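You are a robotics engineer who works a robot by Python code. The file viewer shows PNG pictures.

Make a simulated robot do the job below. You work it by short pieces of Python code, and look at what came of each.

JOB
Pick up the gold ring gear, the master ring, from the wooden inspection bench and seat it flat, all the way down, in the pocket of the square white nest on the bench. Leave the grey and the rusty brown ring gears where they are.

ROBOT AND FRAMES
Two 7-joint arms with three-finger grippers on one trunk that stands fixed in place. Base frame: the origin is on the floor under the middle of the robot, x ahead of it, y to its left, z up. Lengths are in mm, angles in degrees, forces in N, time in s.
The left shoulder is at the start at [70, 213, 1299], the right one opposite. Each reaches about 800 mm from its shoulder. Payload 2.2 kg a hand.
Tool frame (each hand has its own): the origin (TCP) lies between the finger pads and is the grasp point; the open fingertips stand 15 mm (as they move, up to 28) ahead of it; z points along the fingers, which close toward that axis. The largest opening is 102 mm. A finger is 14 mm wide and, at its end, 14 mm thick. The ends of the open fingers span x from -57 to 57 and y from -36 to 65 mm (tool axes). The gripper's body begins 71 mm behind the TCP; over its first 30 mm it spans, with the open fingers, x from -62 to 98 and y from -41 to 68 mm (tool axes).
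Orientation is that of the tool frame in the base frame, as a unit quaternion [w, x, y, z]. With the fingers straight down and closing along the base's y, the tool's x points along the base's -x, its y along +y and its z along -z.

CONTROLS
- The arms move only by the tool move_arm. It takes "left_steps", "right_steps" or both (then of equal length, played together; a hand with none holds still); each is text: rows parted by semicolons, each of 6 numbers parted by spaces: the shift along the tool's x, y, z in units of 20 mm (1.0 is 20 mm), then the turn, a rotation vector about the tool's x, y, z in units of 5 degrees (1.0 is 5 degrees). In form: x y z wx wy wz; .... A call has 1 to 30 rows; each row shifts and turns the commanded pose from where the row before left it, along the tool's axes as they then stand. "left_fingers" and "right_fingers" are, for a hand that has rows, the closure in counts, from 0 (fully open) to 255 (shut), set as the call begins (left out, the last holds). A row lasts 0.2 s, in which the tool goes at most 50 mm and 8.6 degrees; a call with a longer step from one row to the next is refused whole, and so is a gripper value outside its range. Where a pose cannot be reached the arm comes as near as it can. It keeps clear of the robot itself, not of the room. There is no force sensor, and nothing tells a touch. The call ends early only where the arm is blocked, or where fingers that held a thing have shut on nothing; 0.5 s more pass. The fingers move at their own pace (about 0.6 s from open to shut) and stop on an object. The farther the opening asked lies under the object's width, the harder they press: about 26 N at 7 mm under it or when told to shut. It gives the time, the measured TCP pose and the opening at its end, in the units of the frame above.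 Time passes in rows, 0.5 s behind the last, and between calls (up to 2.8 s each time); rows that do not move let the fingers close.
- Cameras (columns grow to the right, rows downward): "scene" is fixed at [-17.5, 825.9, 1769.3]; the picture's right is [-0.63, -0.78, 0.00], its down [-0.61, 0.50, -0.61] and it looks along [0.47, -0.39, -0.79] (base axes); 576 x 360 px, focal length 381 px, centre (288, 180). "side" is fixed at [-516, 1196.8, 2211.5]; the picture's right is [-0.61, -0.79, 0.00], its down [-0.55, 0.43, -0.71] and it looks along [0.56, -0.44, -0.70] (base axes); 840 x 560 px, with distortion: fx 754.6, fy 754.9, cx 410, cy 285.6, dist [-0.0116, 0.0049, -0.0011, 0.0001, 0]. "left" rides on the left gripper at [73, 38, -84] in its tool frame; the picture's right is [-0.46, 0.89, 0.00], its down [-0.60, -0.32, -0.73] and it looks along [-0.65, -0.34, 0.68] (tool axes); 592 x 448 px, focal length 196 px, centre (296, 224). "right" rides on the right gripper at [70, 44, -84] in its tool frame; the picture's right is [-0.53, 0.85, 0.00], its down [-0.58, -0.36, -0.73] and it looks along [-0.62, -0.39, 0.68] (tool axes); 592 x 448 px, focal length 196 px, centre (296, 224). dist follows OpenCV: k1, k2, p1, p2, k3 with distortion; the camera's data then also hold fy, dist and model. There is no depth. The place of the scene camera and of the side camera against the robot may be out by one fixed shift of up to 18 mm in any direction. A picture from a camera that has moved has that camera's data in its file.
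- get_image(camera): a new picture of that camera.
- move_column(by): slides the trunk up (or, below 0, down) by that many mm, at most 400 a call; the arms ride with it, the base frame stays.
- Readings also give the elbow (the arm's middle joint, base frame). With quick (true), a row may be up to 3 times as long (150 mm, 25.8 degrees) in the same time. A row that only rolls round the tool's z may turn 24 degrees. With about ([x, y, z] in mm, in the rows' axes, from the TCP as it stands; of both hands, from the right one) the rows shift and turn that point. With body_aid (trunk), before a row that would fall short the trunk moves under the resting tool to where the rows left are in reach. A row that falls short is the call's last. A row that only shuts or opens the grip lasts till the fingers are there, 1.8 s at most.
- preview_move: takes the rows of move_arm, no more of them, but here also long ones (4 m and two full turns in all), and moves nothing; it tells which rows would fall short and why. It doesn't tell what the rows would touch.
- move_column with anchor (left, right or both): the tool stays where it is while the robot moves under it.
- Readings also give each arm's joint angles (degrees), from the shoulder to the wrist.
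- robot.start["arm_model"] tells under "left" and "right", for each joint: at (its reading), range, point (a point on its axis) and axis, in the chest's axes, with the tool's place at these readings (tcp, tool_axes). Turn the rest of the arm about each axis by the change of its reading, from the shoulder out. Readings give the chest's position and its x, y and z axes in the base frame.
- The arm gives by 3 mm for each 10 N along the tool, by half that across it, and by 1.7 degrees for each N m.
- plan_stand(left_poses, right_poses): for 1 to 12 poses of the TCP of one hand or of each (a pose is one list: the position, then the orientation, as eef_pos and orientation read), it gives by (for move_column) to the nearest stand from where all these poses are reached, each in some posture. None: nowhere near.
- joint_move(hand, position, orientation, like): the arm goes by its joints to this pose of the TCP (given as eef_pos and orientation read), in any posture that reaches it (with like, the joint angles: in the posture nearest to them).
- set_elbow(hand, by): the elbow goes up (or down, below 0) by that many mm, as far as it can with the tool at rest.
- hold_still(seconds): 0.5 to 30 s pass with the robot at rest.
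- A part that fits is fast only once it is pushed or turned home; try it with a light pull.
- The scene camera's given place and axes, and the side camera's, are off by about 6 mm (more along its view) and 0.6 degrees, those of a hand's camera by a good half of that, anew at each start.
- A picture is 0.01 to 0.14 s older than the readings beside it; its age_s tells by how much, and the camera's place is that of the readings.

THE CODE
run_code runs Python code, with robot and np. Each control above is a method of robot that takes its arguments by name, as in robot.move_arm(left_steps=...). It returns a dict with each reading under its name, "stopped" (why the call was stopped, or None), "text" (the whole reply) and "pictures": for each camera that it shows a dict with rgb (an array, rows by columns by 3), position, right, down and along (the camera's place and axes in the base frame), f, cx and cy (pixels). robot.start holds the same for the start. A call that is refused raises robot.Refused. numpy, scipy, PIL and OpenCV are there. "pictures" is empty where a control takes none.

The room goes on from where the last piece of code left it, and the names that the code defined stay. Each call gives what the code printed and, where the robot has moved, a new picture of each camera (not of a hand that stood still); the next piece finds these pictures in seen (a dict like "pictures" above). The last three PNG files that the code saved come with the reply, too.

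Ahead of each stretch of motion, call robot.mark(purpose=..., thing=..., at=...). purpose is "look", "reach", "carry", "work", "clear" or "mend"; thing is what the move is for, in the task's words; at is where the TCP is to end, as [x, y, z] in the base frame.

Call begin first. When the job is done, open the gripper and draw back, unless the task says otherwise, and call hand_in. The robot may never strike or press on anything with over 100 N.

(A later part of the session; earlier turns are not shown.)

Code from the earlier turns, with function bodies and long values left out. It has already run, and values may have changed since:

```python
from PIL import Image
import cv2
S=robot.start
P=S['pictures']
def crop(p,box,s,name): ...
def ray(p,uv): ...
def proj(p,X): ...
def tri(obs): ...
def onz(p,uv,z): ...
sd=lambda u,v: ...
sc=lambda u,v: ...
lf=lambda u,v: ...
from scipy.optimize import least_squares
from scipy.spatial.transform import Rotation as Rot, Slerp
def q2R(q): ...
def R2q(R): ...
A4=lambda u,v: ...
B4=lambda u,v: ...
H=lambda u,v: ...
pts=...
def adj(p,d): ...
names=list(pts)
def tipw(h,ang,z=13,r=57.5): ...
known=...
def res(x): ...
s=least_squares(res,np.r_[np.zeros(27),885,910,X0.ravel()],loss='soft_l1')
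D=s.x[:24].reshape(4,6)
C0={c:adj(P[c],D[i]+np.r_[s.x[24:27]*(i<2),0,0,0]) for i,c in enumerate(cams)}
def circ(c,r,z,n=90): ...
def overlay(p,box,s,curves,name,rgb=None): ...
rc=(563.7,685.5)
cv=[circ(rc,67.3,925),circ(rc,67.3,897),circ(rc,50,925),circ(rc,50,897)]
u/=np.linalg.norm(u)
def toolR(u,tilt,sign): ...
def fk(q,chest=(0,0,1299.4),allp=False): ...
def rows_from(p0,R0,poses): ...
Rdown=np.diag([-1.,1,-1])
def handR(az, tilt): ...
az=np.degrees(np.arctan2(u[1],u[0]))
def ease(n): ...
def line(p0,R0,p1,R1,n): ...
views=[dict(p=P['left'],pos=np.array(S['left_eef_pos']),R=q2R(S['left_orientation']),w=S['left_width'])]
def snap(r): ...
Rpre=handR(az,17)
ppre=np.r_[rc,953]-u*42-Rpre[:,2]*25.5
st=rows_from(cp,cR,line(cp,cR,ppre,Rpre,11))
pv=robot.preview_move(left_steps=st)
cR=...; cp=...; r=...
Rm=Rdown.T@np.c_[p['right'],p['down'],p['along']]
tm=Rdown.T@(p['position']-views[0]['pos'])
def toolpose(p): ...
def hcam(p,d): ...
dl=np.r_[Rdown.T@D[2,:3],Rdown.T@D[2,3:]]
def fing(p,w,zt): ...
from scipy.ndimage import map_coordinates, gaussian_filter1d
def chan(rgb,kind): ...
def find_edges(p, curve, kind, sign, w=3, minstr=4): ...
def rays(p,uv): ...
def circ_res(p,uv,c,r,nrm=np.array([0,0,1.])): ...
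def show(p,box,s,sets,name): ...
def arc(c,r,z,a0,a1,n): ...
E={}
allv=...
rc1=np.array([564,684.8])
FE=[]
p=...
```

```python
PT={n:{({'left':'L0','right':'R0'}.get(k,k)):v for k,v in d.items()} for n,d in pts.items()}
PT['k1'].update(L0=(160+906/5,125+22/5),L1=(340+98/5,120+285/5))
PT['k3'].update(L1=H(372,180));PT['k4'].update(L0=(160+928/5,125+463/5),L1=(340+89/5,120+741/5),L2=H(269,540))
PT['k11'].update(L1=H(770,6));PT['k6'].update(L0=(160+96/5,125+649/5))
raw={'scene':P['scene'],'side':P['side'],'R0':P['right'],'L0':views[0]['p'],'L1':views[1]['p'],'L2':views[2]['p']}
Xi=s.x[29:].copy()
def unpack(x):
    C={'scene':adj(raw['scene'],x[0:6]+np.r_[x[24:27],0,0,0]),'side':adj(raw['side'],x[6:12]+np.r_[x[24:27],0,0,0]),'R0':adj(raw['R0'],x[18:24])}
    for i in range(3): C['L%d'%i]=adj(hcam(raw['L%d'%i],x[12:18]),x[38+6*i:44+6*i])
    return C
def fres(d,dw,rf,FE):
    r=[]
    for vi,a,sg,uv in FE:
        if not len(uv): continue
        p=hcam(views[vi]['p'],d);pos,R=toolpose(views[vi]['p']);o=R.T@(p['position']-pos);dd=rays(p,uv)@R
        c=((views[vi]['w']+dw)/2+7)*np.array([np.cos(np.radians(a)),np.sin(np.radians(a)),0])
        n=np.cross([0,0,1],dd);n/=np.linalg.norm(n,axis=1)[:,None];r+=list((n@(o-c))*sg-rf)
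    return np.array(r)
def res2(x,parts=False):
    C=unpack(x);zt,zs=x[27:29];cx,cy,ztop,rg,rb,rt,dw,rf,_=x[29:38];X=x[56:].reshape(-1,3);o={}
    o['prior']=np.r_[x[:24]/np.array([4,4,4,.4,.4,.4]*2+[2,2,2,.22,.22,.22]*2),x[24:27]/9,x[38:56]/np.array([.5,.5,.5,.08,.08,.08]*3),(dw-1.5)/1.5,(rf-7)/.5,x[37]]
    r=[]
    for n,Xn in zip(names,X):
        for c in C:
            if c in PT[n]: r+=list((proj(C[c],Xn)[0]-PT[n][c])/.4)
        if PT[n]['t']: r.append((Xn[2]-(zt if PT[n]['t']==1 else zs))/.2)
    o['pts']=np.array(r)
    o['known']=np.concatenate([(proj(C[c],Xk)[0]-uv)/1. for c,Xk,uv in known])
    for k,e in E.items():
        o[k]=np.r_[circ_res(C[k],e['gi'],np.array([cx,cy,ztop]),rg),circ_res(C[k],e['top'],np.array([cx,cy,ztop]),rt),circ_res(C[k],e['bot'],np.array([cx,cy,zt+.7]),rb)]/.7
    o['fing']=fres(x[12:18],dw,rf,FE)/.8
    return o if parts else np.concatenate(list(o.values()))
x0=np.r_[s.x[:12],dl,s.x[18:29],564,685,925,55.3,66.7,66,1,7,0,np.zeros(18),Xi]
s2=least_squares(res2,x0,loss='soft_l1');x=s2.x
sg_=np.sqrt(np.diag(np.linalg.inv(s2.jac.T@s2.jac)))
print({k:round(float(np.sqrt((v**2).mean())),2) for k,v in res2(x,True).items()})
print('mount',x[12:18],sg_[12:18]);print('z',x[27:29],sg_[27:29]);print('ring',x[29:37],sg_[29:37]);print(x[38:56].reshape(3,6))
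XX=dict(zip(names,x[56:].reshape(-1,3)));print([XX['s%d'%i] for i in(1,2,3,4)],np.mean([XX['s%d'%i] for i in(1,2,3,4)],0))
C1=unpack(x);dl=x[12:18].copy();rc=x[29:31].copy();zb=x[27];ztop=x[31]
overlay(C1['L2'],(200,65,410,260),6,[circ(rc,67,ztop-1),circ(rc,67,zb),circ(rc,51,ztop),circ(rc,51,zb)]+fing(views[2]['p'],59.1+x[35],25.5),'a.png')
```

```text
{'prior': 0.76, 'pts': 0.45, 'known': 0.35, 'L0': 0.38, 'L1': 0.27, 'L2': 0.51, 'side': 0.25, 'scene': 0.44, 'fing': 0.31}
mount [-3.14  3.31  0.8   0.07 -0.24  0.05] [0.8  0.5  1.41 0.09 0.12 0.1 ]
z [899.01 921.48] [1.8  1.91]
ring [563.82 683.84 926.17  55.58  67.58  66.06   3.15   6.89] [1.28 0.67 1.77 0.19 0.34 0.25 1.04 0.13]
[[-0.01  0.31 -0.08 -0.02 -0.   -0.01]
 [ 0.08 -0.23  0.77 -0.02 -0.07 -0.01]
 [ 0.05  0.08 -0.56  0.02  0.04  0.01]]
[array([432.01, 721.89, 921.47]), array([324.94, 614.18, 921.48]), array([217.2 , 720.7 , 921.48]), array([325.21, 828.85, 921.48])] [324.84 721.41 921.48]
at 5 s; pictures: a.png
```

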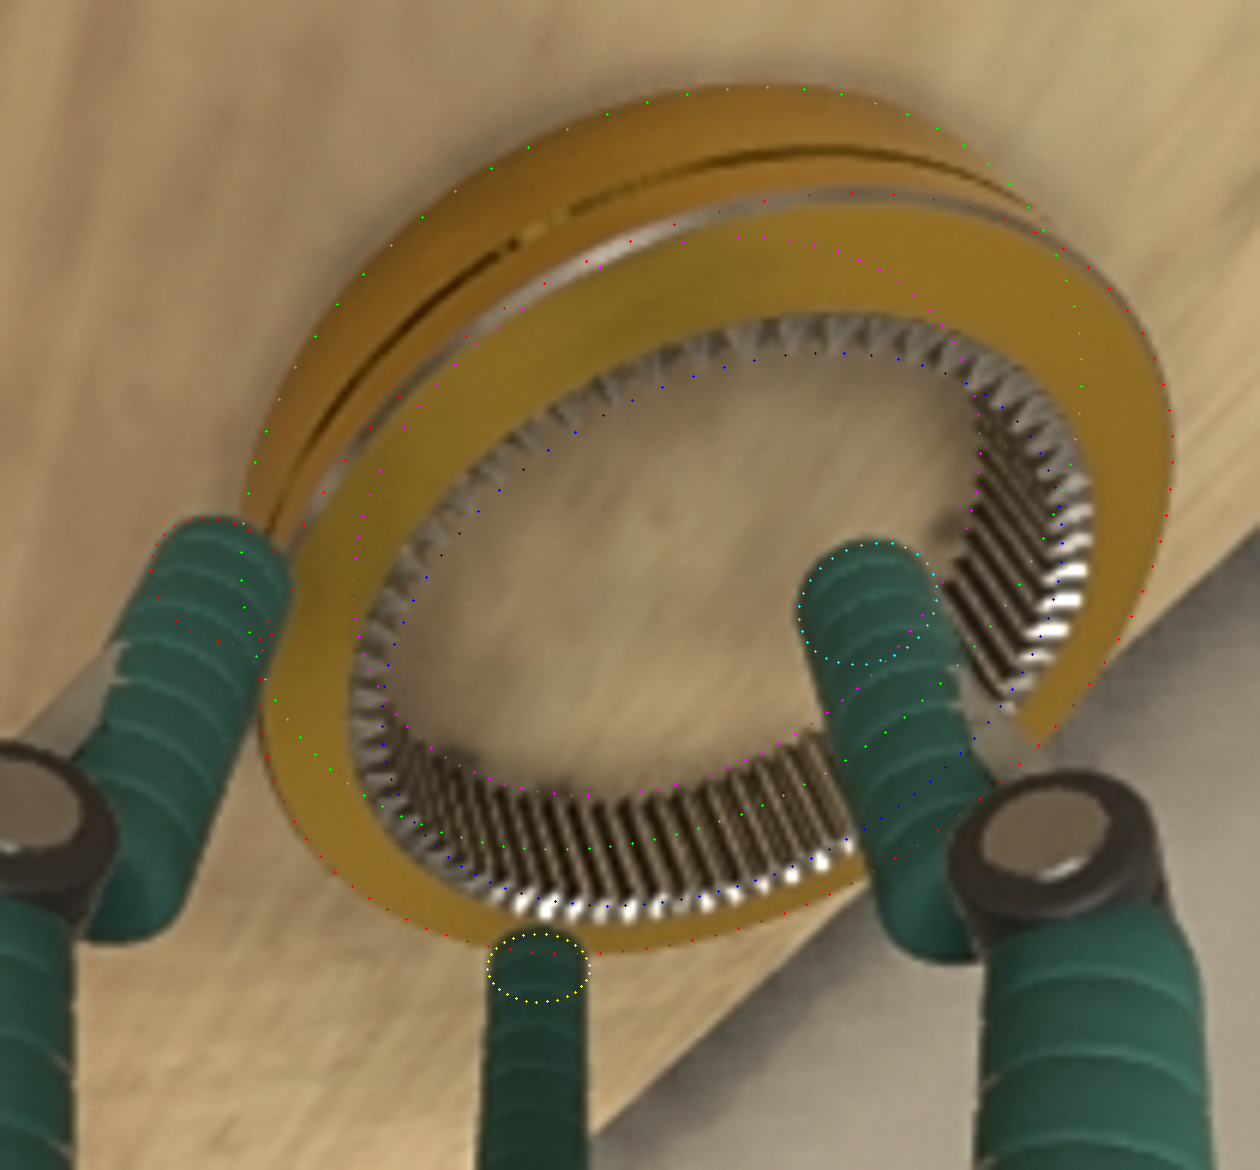

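```python
SH=np.array([70,213.8]);u=np.r_[rc-SH,0];RD=np.linalg.norm(u);u/=RD;az=np.degrees(np.arctan2(u[1],u[0]));print(RD,az)
def cur():
    pos,R=toolpose(views[-1]['p']);return (pos+views[-1]['pos'])/2,R
def poseT(rad,z,tilt):
    R=handR(az,tilt);return np.r_[SH,z]+u*rad-R[:,2]*26,R
cp,cR=cur()
p1,R1=poseT(RD-41.5,zb+2.5+45*np.sin(np.radians(15.9)),15.9)
st=rows_from(cp,cR,line(cp,cR,p1,R1,5))
pv=robot.preview_move(left_steps=st);print(pv['text'])
if 'every row' in pv['text']:
    robot.mark(purpose='reach',thing='gold ring gear',at=[float(v) for v in p1])
    r=robot.move_arm(left_steps=st);print(r['text']);print(p1,R2q(R1));snap(r);print(cur()[0])
    overlay(hcam(views[-1]['p'],dl),(190,75,450,300),5,[circ(rc,55.6,ztop),circ(rc,67.5,zb+.7)],'a.png')
```

```text
681.7605033739671 43.58646239998952
every row is in reach
clock: 6.5
left_eef_pos: [530.2, 651.8, 940.0]
left_orientation: [0.113, -0.117, 0.983, 0.083]
left_width: 59.1
left_joint angles: [72.6, 51.6, -30.3, 28.0, 41.3, -83.7, -20.1]
left_elbow: [268.4, 443.4, 1118.0]
right_eef_pos: [477.3, 9.3, 1081.3]
right_orientation: [0.0, 0.0, 1.0, -0.001]
right_width: 99.5
right_joint angles: [104.8, 10.1, -83.6, 78.9, -77.2, 101.4, -109.1]
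right_elbow: [362.1, -236.0, 1231.5]
left joints allow a turn about the tool's z of: [150.0, -200.0]
trunk travel left (down, up): [-691.0, 249.0]
chest position: [0.1, 0.4, 1154.5]
chest axes: [[1.0, 0.0, -0.0001], [0.0, 1.0, 0.0], [0.0001, 0.0, 1.0]]
[528.6  650.32 938.84] [0.11075804300504247, -0.11714982450508121, 0.9834361053942622, 0.08283719656704643]
[531.07 651.68 939.48]
at 6 s; pictures: scene, left, side, a.png
```

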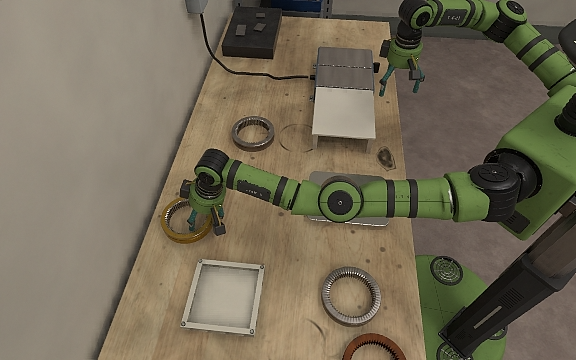

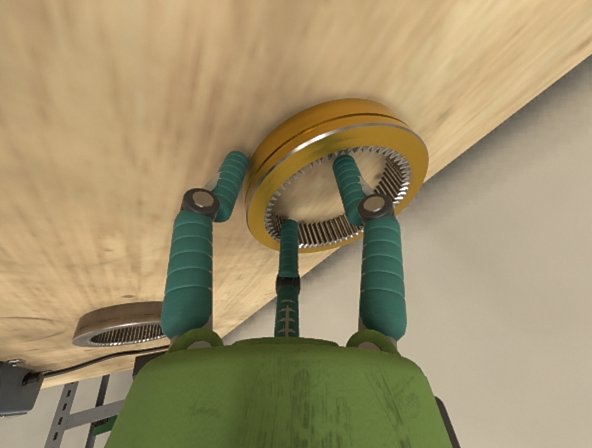

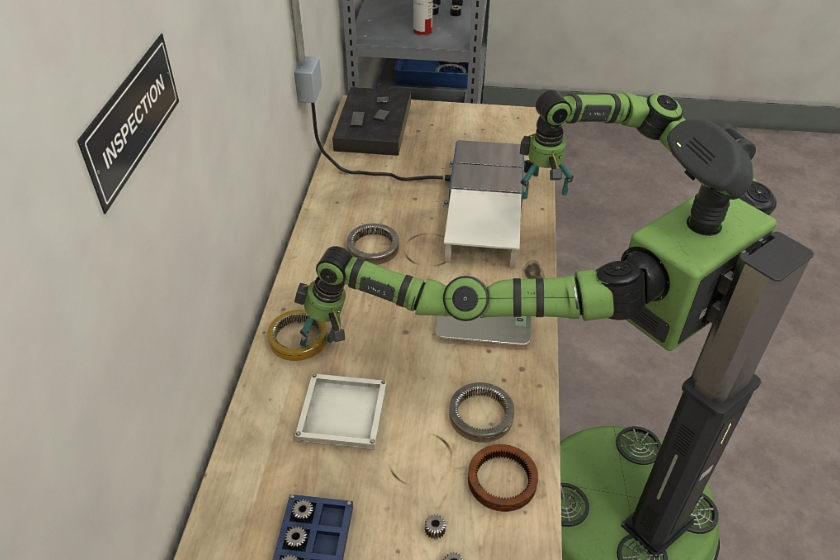

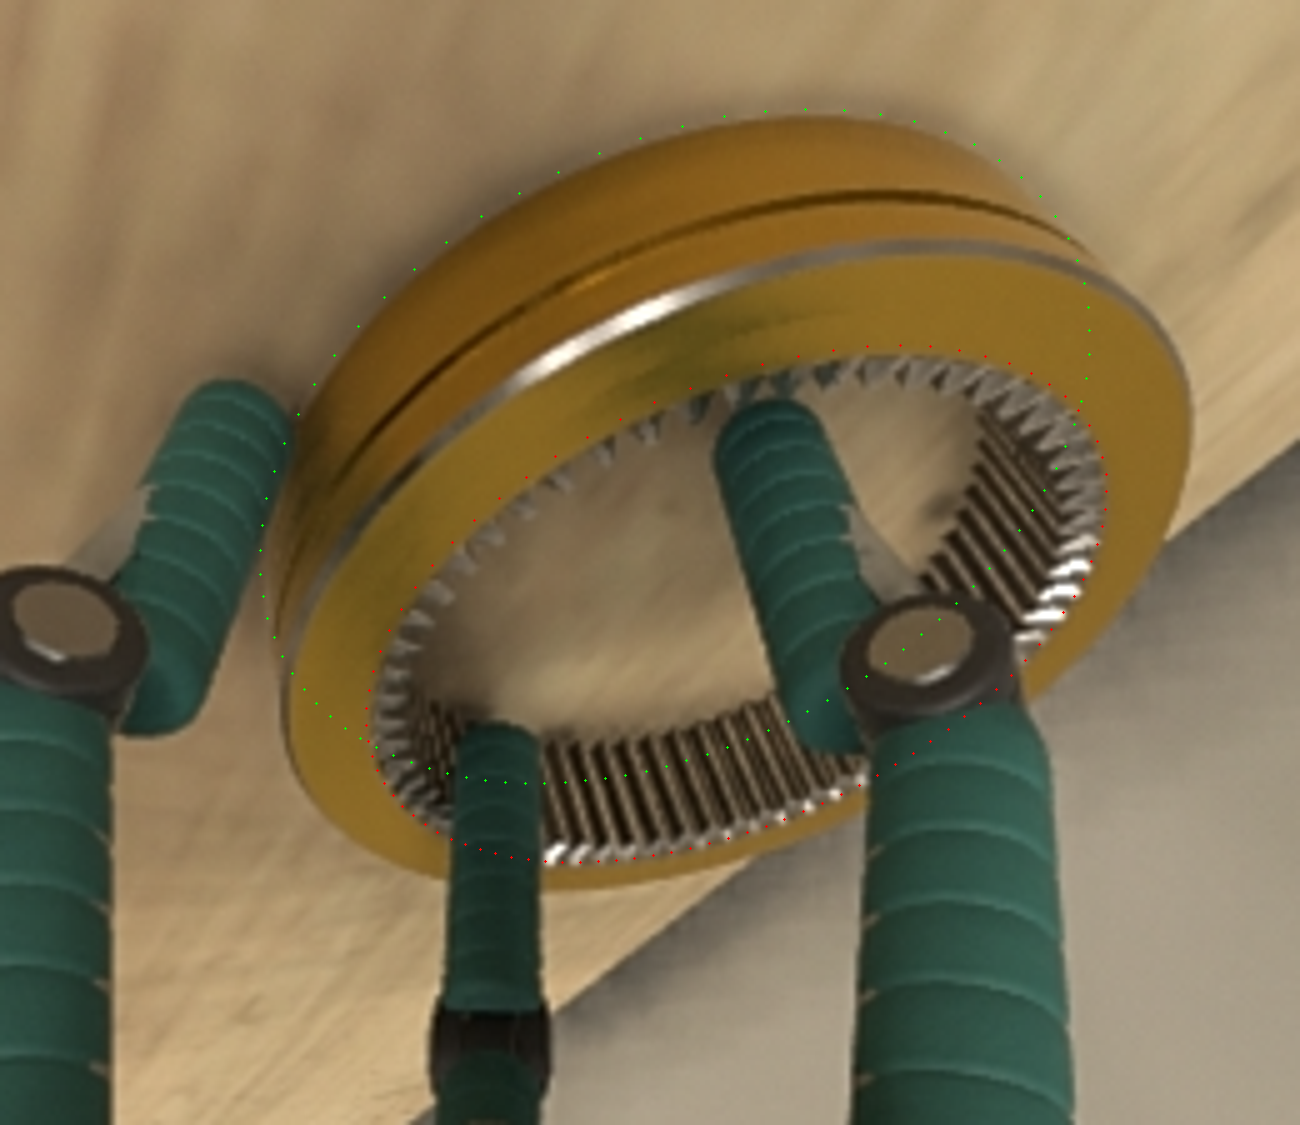

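```python
RG,RB,RT,HH=55.58,67.58,66.06,ztop-zb
def basis(n):
    a=np.cross([0,1.,0],n);a/=np.linalg.norm(a);return np.c_[a,np.cross(n,a),n]
def fit_ring(p,c0,n0=np.array([0,0,1.]),free=True,ws=(6,4,3),name=None,box=(170,50,500,300)):
    c=np.array(c0,float);n=n0/np.linalg.norm(n0)
    for w in ws:
        B=basis(n);o=B.T@(p['position']-c);a=np.degrees(np.arctan2(o[1],o[0]));dist=np.hypot(*o[:2]);ha=np.degrees(np.arccos(min(1,RB/dist)))*.85
        T=lambda X:c+X@B.T
        e=dict(gi=find_edges(p,T(circ((0,0),RG,0,90)),'gold',-1,w),top=find_edges(p,T(arc((0,0),RT,0,a+110,a+250,30)),'gold',1,w),bot=find_edges(p,T(arc((0,0),RB,-HH+.7,a-ha,a+ha,20)),'gold',1,w) if ha>15 else np.zeros((0,2)))
        def f(y):
            nn=np.r_[y[3:5],1] if free else n0;nn=nn/np.linalg.norm(nn)
            r=[circ_res(p,e['gi'],y[:3],RG,nn),y[3:5]*1e-3]
            if len(e['top']): r.append(circ_res(p,e['top'],y[:3],RT,nn))
            if len(e['bot']): r.append(circ_res(p,e['bot'],y[:3]-nn*(HH-.7),RB,nn))
            return np.concatenate(r)
        ss=least_squares(f,np.r_[c,n[:2]/n[2]],loss='cauchy',f_scale=.7);c=ss.x[:3]
        if free: n=np.r_[ss.x[3:5],1];n/=np.linalg.norm(n)
    if name: show(p,box,4,list(e.values()),name)
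    return c,n,float(np.median(np.abs(ss.fun))),e
for vi in(2,3):
  for fr in(False,True):
    p=hcam(views[vi]['p'],dl);c,n,m,e=fit_ring(p,np.r_[rc,ztop],free=fr);print(vi,c,np.degrees(n[:2]),m)
    pos,R=toolpose(views[vi]['p'])
    for a in(90,210,330):
        t=pos+R@np.array([38*np.cos(np.radians(a)),38*np.sin(np.radians(a)),26])-c;print('  ',a,round(np.hypot(*t[:2]),1),round(t[2],1))
for k in('side','scene'):
    print(k,fit_ring(dict(C1[k],rgb=seen[k]['rgb']),np.r_[rc,ztop],free=False,ws=(1.5,1.5))[0],fit_ring(C1[k],np.r_[rc,ztop],free=False,ws=(1.5,1.5))[0])
a=np.hstack([P['side']['rgb'][300:370,260:350],seen['side']['rgb'][300:370,260:350]]);crop(dict(rgb=a),(0,0,180,70),8,'a.png')
print(toolpose(views[-1]['p'])[0],toolpose(seen['left'])[0],robot.get_image(camera='left')['text'])
```

```text
2 [563.79 683.58 926.99] [0. 0.] 0.2766437876427036
   90 42.5 31.3
   210 38.3 31.4
   330 77.9 14.8
2 [563.86 683.59 926.86] [-0.16 -0.13] 0.22486588624819012
   90 42.5 31.4
   210 38.3 31.5
   330 78.0 15.0
3 [564.81 683.99 926.43] [0. 0.] 0.18764064435194222
   90 38.1 -7.2
   210 39.7 -7.1
   330 75.5 -23.0
3 [564.79 683.96 926.46] [ 0.04 -0.06] 0.20301776731482463
   90 38.1 -7.3
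   210 39.7 -7.2
   330 75.4 -23.0
side [566.75 682.38 922.52] [565.89 682.89 923.72]
scene [565.07 683.24 923.93] [566.66 683.16 922.03]
[531.94 651.57 938.96] [531.94 651.57 938.96] taken
at 6 s; pictures: a.png
```

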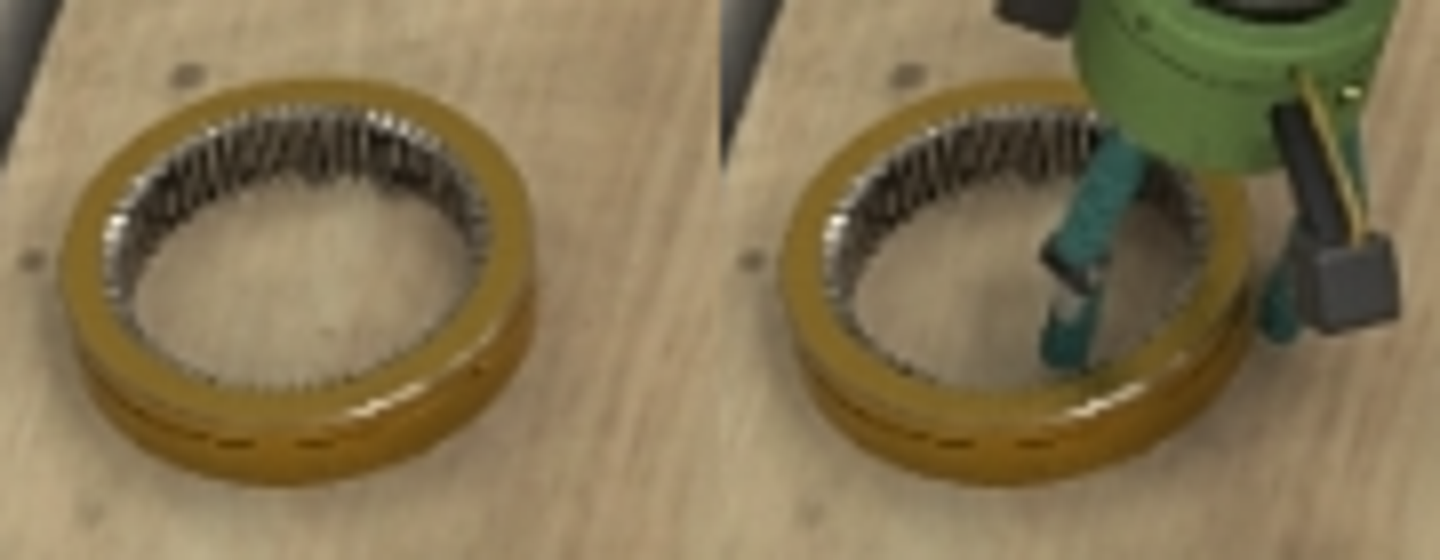

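```python
# dead-reckoned commanded pose
cmd_p=ppre+Rpre@(cR.T@(p1-cp));cmd_R=Rpre@cR.T@R1;print(cmd_p,R2q(cmd_R))
def play(poses,fingers=None,mark=None):
    global cmd_p,cmd_R,r
    st=rows_from(cmd_p,cmd_R,poses);pv=robot.preview_move(left_steps=st)
    if 'every row' not in pv['text']: print('NOT MOVED',pv['text']);return False
    if mark: robot.mark(purpose=mark[0],thing=mark[1],at=[float(v) for v in poses[-1][0]])
    r=robot.move_arm(left_steps=st,**({} if fingers is None else dict(left_fingers=fingers)))
    cmd_p,cmd_R=poses[-1];snap(r)
    print('stopped',r['stopped'],'t',r['clock'],'cmd',cmd_p,np.round(R2q(cmd_R),3).tolist(),'\n meas',r['left_eef_pos'],toolpose(views[-1]['p'])[0],r['left_orientation'],'w',r['left_width'],r['left_joint angles'],r['left_elbow'],r['chest position'])
    print(' rot err',np.degrees(Rot.from_matrix(toolpose(views[-1]['p'])[1]@cmd_R.T).as_rotvec()))
    return r['stopped'] is None
T0=cmd_p+cmd_R[:,2]*26;rad0=(T0[:2]-SH)@u[:2];t0=np.degrees(np.arccos(-cmd_R[2,2]));w0=rad0-239.5*np.sin(np.radians(t0));zi0=T0[2]+19*np.sin(np.radians(t0));print(rad0,t0,w0,zi0)
poses=[]
for e_ in ease(11):
    rad=rad0+(557-rad0)*e_;wr=np.interp(e_,[0,.15,1],[w0,576.5,557]);t=np.degrees(np.arcsin((rad-wr)/239.5))
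    zi=np.interp(e_,[0,.1,1],[zi0,zi0-2,zi0-3.5]);poses.append(poseT(rad,zi-19*np.sin(np.radians(t)),t))
    print(round(rad,1),round(t,1),round(zi,1),'outer low',round(zi-64*np.sin(np.radians(t))-zb,1))
poses+=[poseT(559.5,914,0),poseT(561,908,0),poseT(561,904.8,0)]
play(poses,mark=('work','gold ring gear'))
pos,R=toolpose(views[-1]['p']);p=hcam(views[-1]['p'],dl)
c,n,m,e=fit_ring(p,np.r_[(pos+u*44)[:2],ztop],name='a.png');print(c,np.degrees(n[:2]),m)
for a in(90,210,330):
    t=pos+R@np.array([38*np.cos(np.radians(a)),38*np.sin(np.radians(a)),26])-c;print('  ',a,round(np.hypot(*t[:2]),1),round(t[2],1))
```

```text
[529.87 650.49 938.77] [0.11158968317094216, -0.11634953597368623, 0.9833362535631672, 0.08402583243783433]
641.3672308007207 16.05952736148479 575.1129307806393 919.0453648629234
639.7 15.6 918.6 outer low 2.4
634.7 14.2 917.5 outer low 2.7
626.8 12.3 916.9 outer low 4.3
616.7 10.5 916.7 outer low 6.1
605.2 8.4 916.5 outer low 8.1
593.2 6.3 916.3 outer low 10.2
581.7 4.3 916.0 outer low 12.2
571.6 2.5 915.8 outer low 14.0
563.7 1.2 915.7 outer low 15.4
558.7 0.3 915.6 outer low 16.2
557.0 0.0 915.5 outer low 16.5
stopped None t 9.7 cmd [476.35 600.58 930.8 ] [0.0, -0.118, 0.993, 0.0] 
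 meas [476.5, 599.7, 930.5] [476.4  601.45 929.04] [0.001, -0.118, 0.993, -0.001] w 59.1 [62.6, 56.1, -26.0, 43.0, 49.2, -103.9, -13.4] [241.4, 455.9, 1095.9] [0.1, 0.6, 1154.5]
 rot err [-0.05 -0.16 -0.07]
[510.32 633.73 925.38] [-0.12 -0.11] 0.21844186266395554
   90 43.0 -22.4
   210 43.2 -22.2
   330 84.8 -22.4
at 10 s; pictures: scene, left, side, a.png
```

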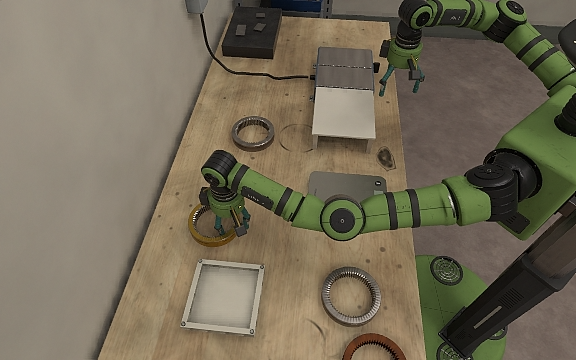

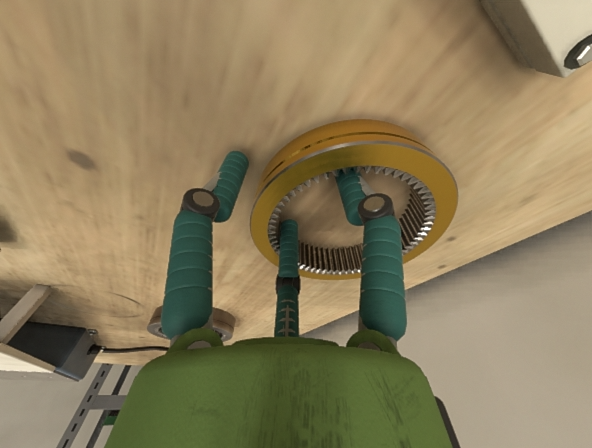

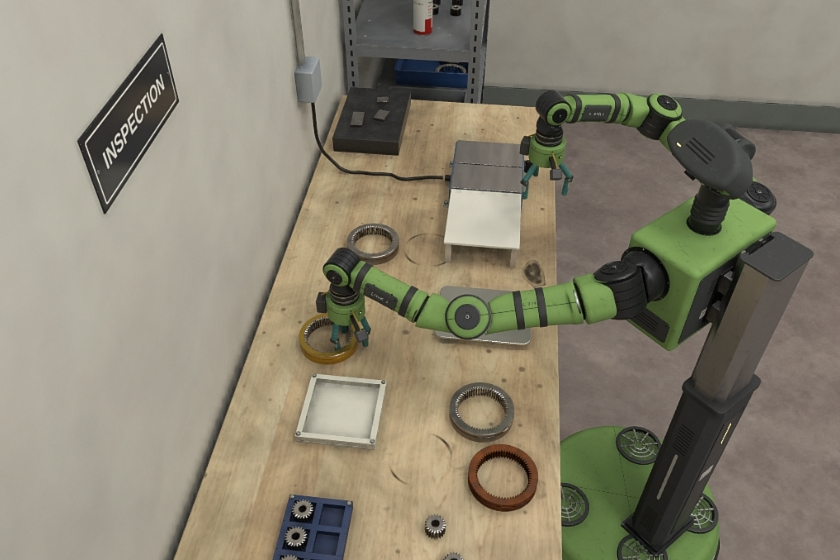

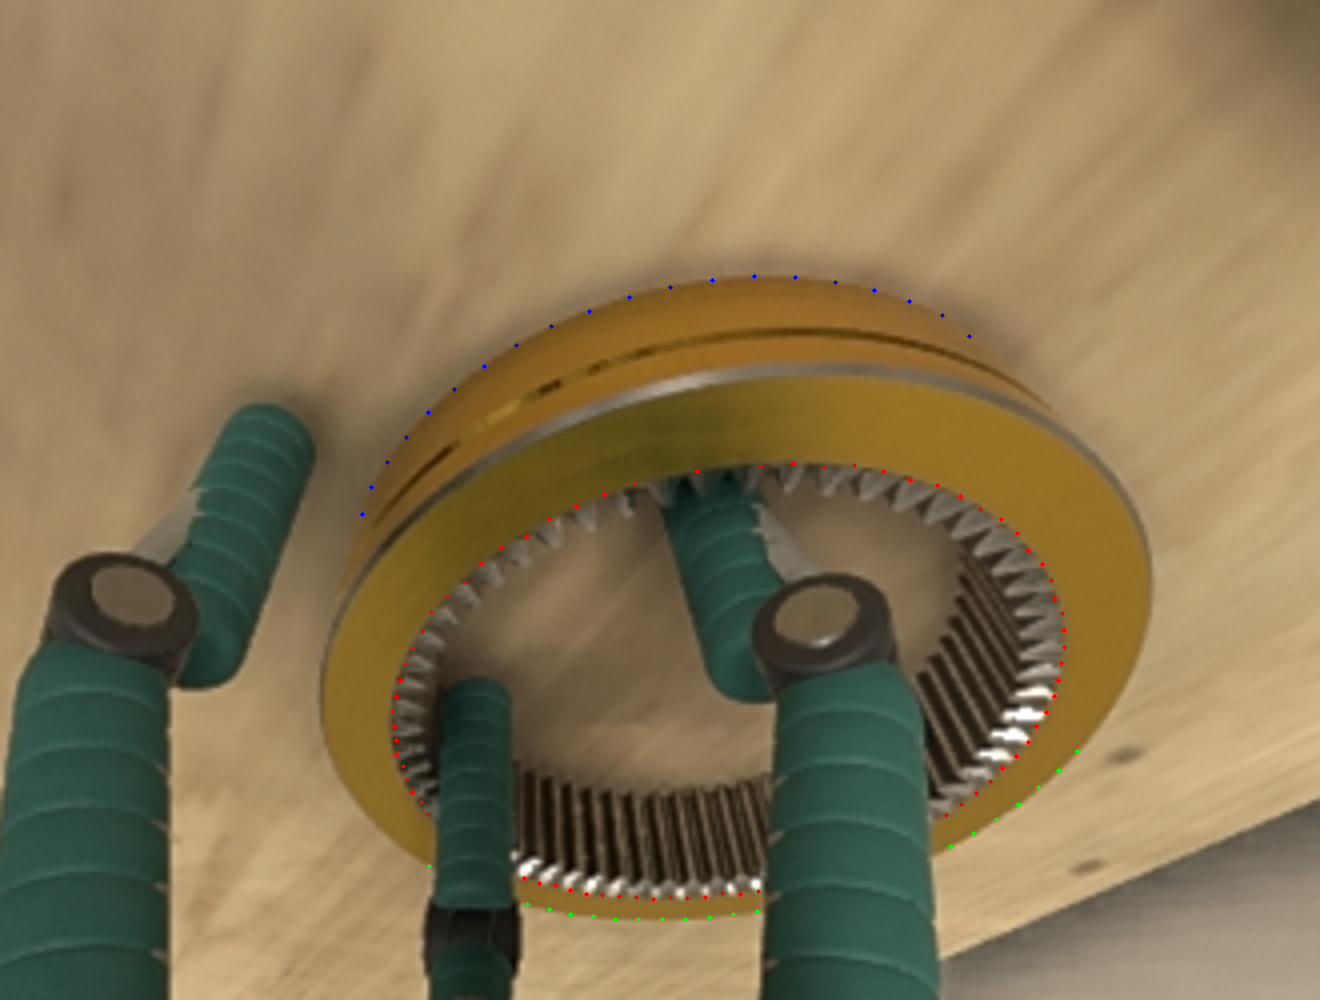

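```python
ring4=c.copy()
play([(cmd_p,cmd_R)],fingers=222,mark=('reach','gold ring gear'))
pos,R=toolpose(views[-1]['p']);p=hcam(views[-1]['p'],dl)
c,n,m,e=fit_ring(p,np.r_[(pos+u*50)[:2],ztop],name='a.png');print(c,np.degrees(n[:2]),m,'in tool',R.T@(c-pos),np.degrees((R.T@n)[:2]))
```

```text
stopped None t 10.4 cmd [476.35 600.58 930.8 ] [0.0, -0.118, 0.993, 0.0] 
 meas [475.3, 600.6, 928.3] [475.15 600.83 929.91] [-0.001, -0.118, 0.993, -0.001] w 28.6 [62.6, 56.0, -26.1, 42.8, 49.2, -104.1, -13.5] [242.0, 455.3, 1096.8] [-0.2, 0.5, 1154.5]
 rot err [-0.19  0.11 -0.23]
[511.69 635.31 926.71] [ 0.02 -0.04] 0.19926552378700826 in tool [-43.53  25.11   3.02] [ 0.14 -0.19]
at 10 s; pictures: scene, left, side, a.png
```

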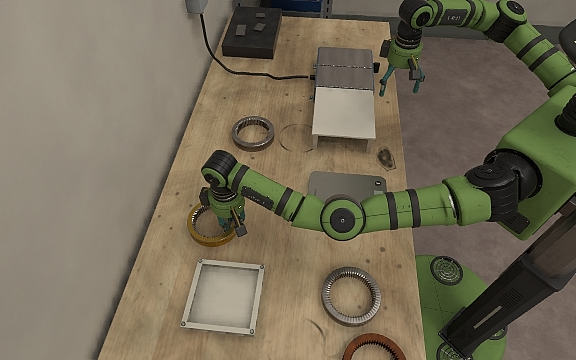

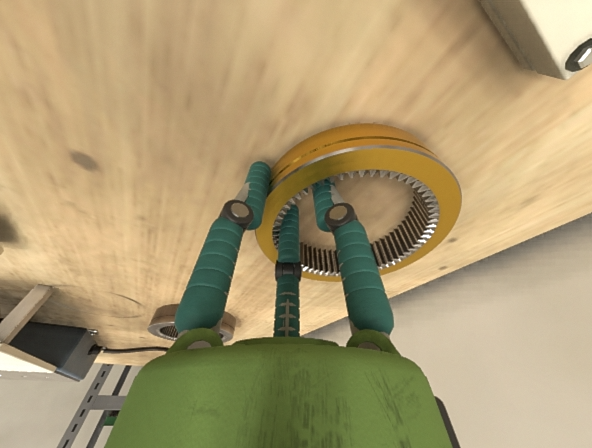

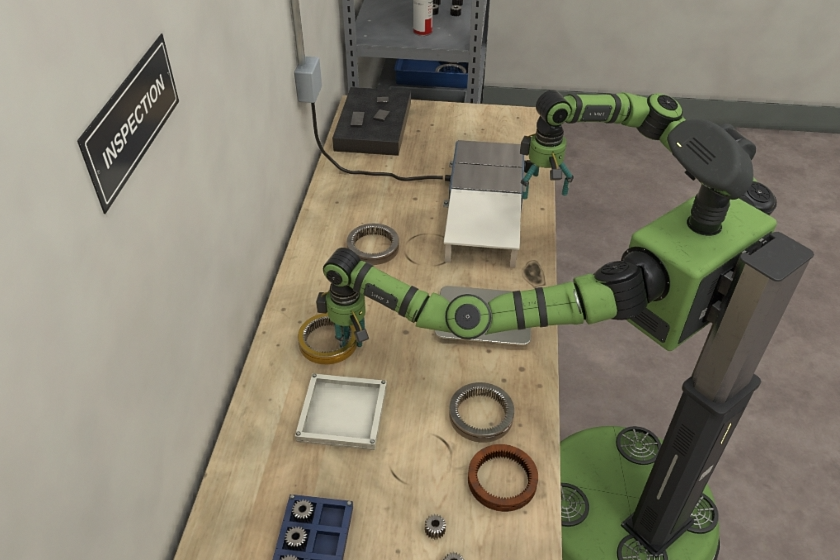

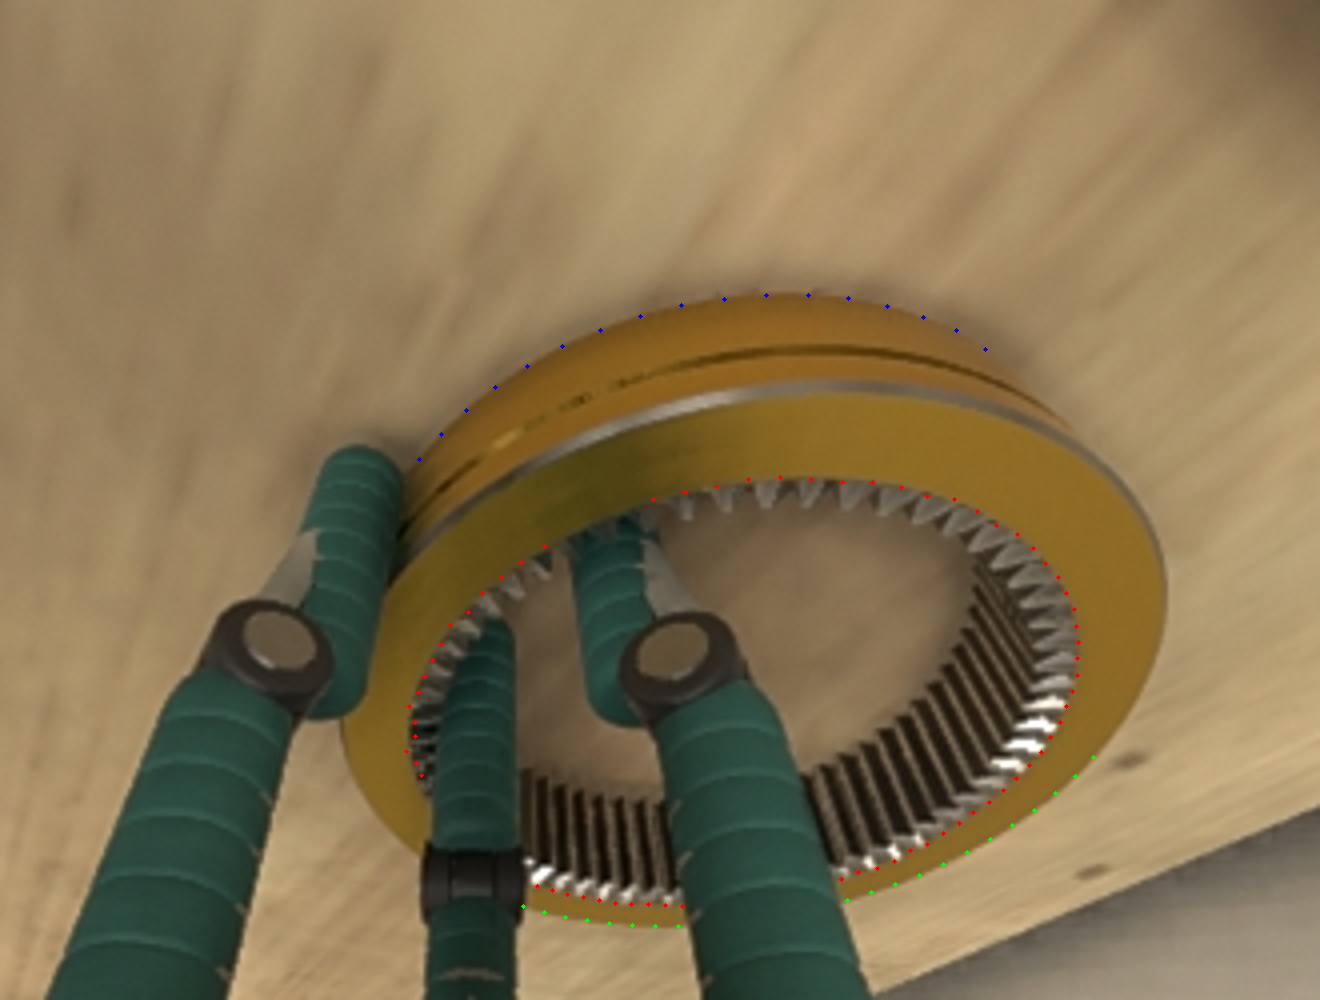

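```python
ct=R.T@(c-pos);nt=R.T@n
def ring_now(name='a.png',ws=(10,6,4,3),box=(170,50,500,300)):
    global ct,nt
    pos,R=toolpose(views[-1]['p']);p=hcam(views[-1]['p'],dl)
    c,n,m,e=fit_ring(p,pos+R@ct,R@nt,name=name,ws=ws,box=box);ct=R.T@(c-pos);nt=R.T@n
    print('ring top',c,'tilt',np.degrees(n[:2]),'res',round(m,2),'in tool',ct,np.degrees(nt[:2]));return c,n
a0=cmd_p.copy()
poses=[(a0+np.array([-16*e_**2,5*e_**2,52*e_]),handR(az+4*e_**2,0)) for e_ in ease(6)]
play(poses,mark=('carry','gold ring gear'));c,n=ring_now()
```

```text
stopped None t 12.2 cmd [460.35 605.58 982.8 ] [0.0, -0.153, 0.988, 0.0] 
 meas [462.3, 607.4, 980.6] [460.62 607.06 982.11] [-0.002, -0.153, 0.988, -0.003] w 28.6 [67.0, 58.9, -25.1, 46.6, 48.3, -111.6, -9.8] [234.1, 465.8, 1113.0] [2.2, 1.8, 1153.6]
 rot err [-0.46  0.22 -0.13]
ring top [494.79 644.3  978.03] tilt [0.39 0.53] res 0.2 in tool [-43.79  25.29   3.64] [-0.18  0.01]
at 12 s; pictures: scene, left, side, a.png
```

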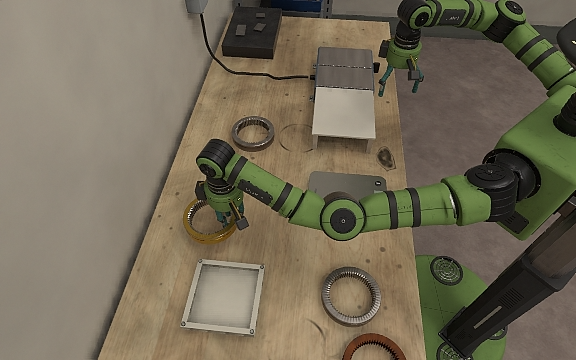

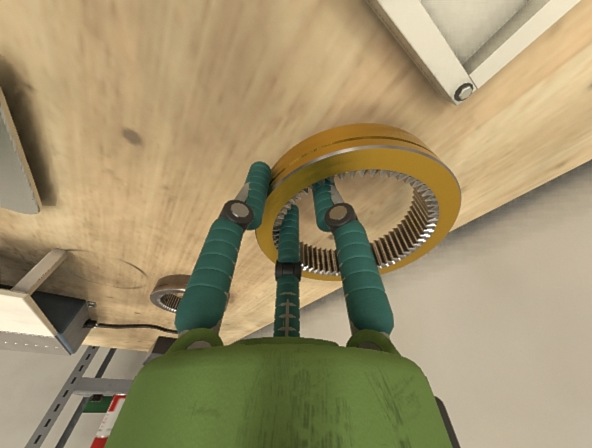

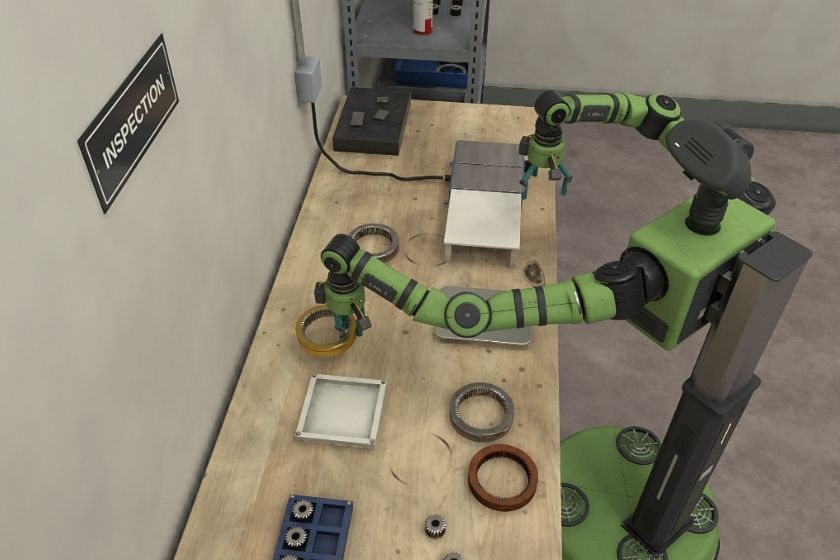

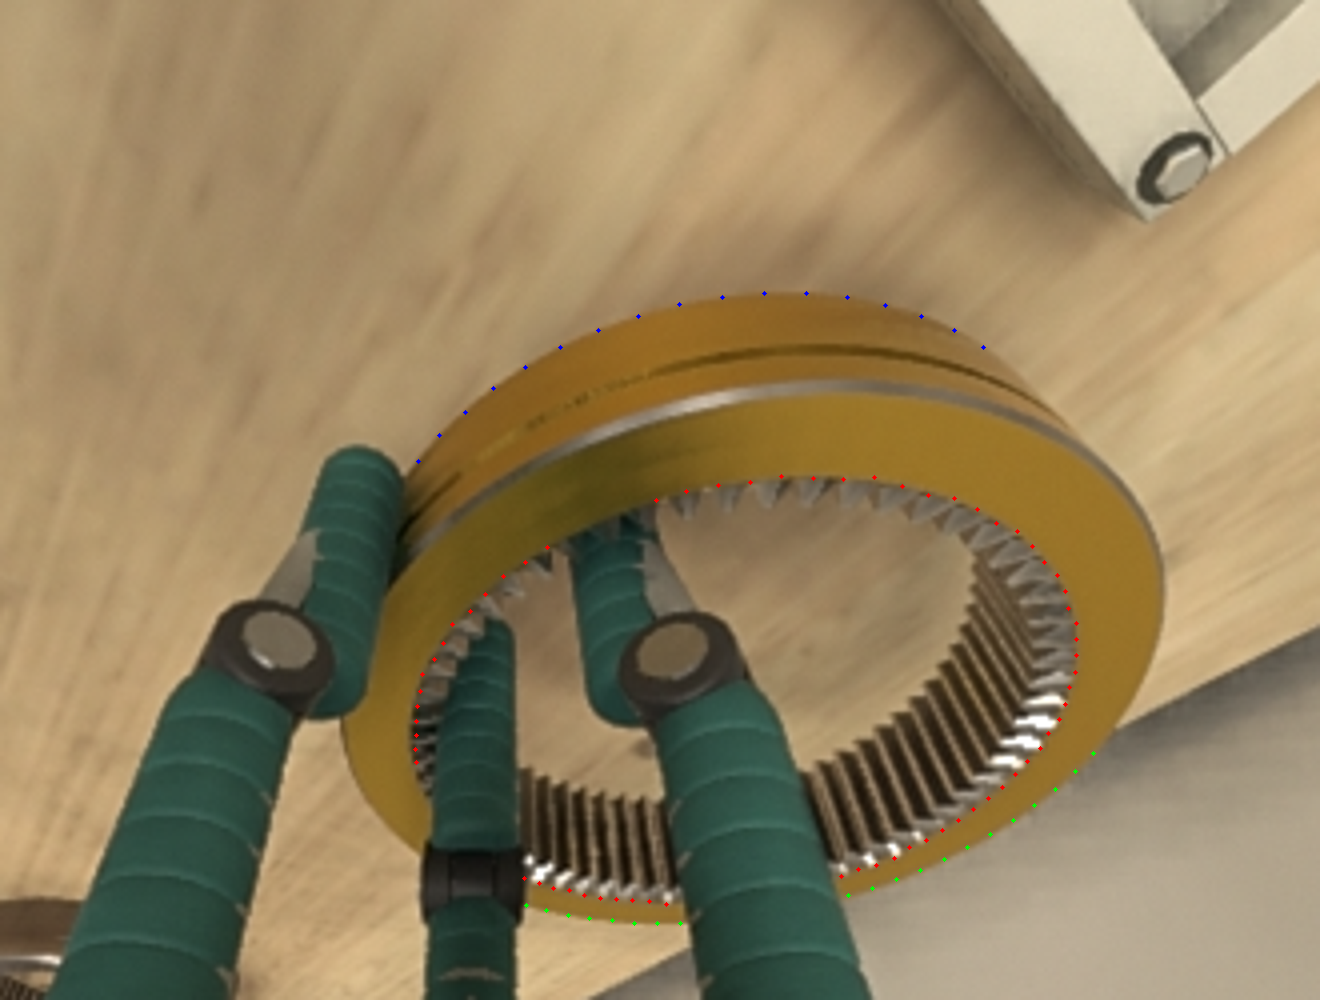

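```python
nc=np.array([324.8,721.4])
a0=cmd_p.copy();a1=np.array([324.3,669.9,963]);az0=az+4
poses=[(np.r_[a0[:2]+(a1-a0)[:2]*e_,a0[2]+(a1[2]-a0[2])*e_**4],handR(az0+(90-az0)*e_,0.6*e_)) for e_ in ease(10)]
if play(poses,mark=('carry','gold ring gear')):
    c,n=ring_now()
    def sq(c,h,z,ang=45,n=25):
        t=np.linspace(-h,h,n);o=np.ones(n)*h;X=np.vstack([np.c_[o,t],np.c_[-t,o],np.c_[-o,-t],np.c_[t,-o]]);a=np.radians(ang)
        return np.c_[X@np.array([[np.cos(a),np.sin(a)],[-np.sin(a),np.cos(a)]])+c,np.full(4*n,z)]
    overlay(hcam(views[-1]['p'],dl),(170,10,520,300),4,[sq(nc,70,920),sq(nc,82,920)],'a.png')
    crop(seen['side'],(280,320,420,460),7,'b.png')
```

```text
stopped None t 16.5 cmd [324.3 669.9 963. ] [0.003, -0.5, 0.866, 0.005] 
 meas [323.6, 669.6, 964.2] [323.71 671.39 962.54] [0.001, -0.501, 0.865, 0.004] w 28.6 [-36.6, 87.4, 45.9, 65.0, 83.7, -97.5, 33.0] [92.9, 516.1, 1146.7] [1.2, 2.8, 1152.1]
 rot err [-0.34  0.21  0.13]
ring top [323.67 722.08 958.89] tilt [ 0.15 -0.12] res 0.28 in tool [-43.92  25.26   3.89] [-0.1   0.12]
at 16 s; pictures: scene, left, side, a.png, b.png
```

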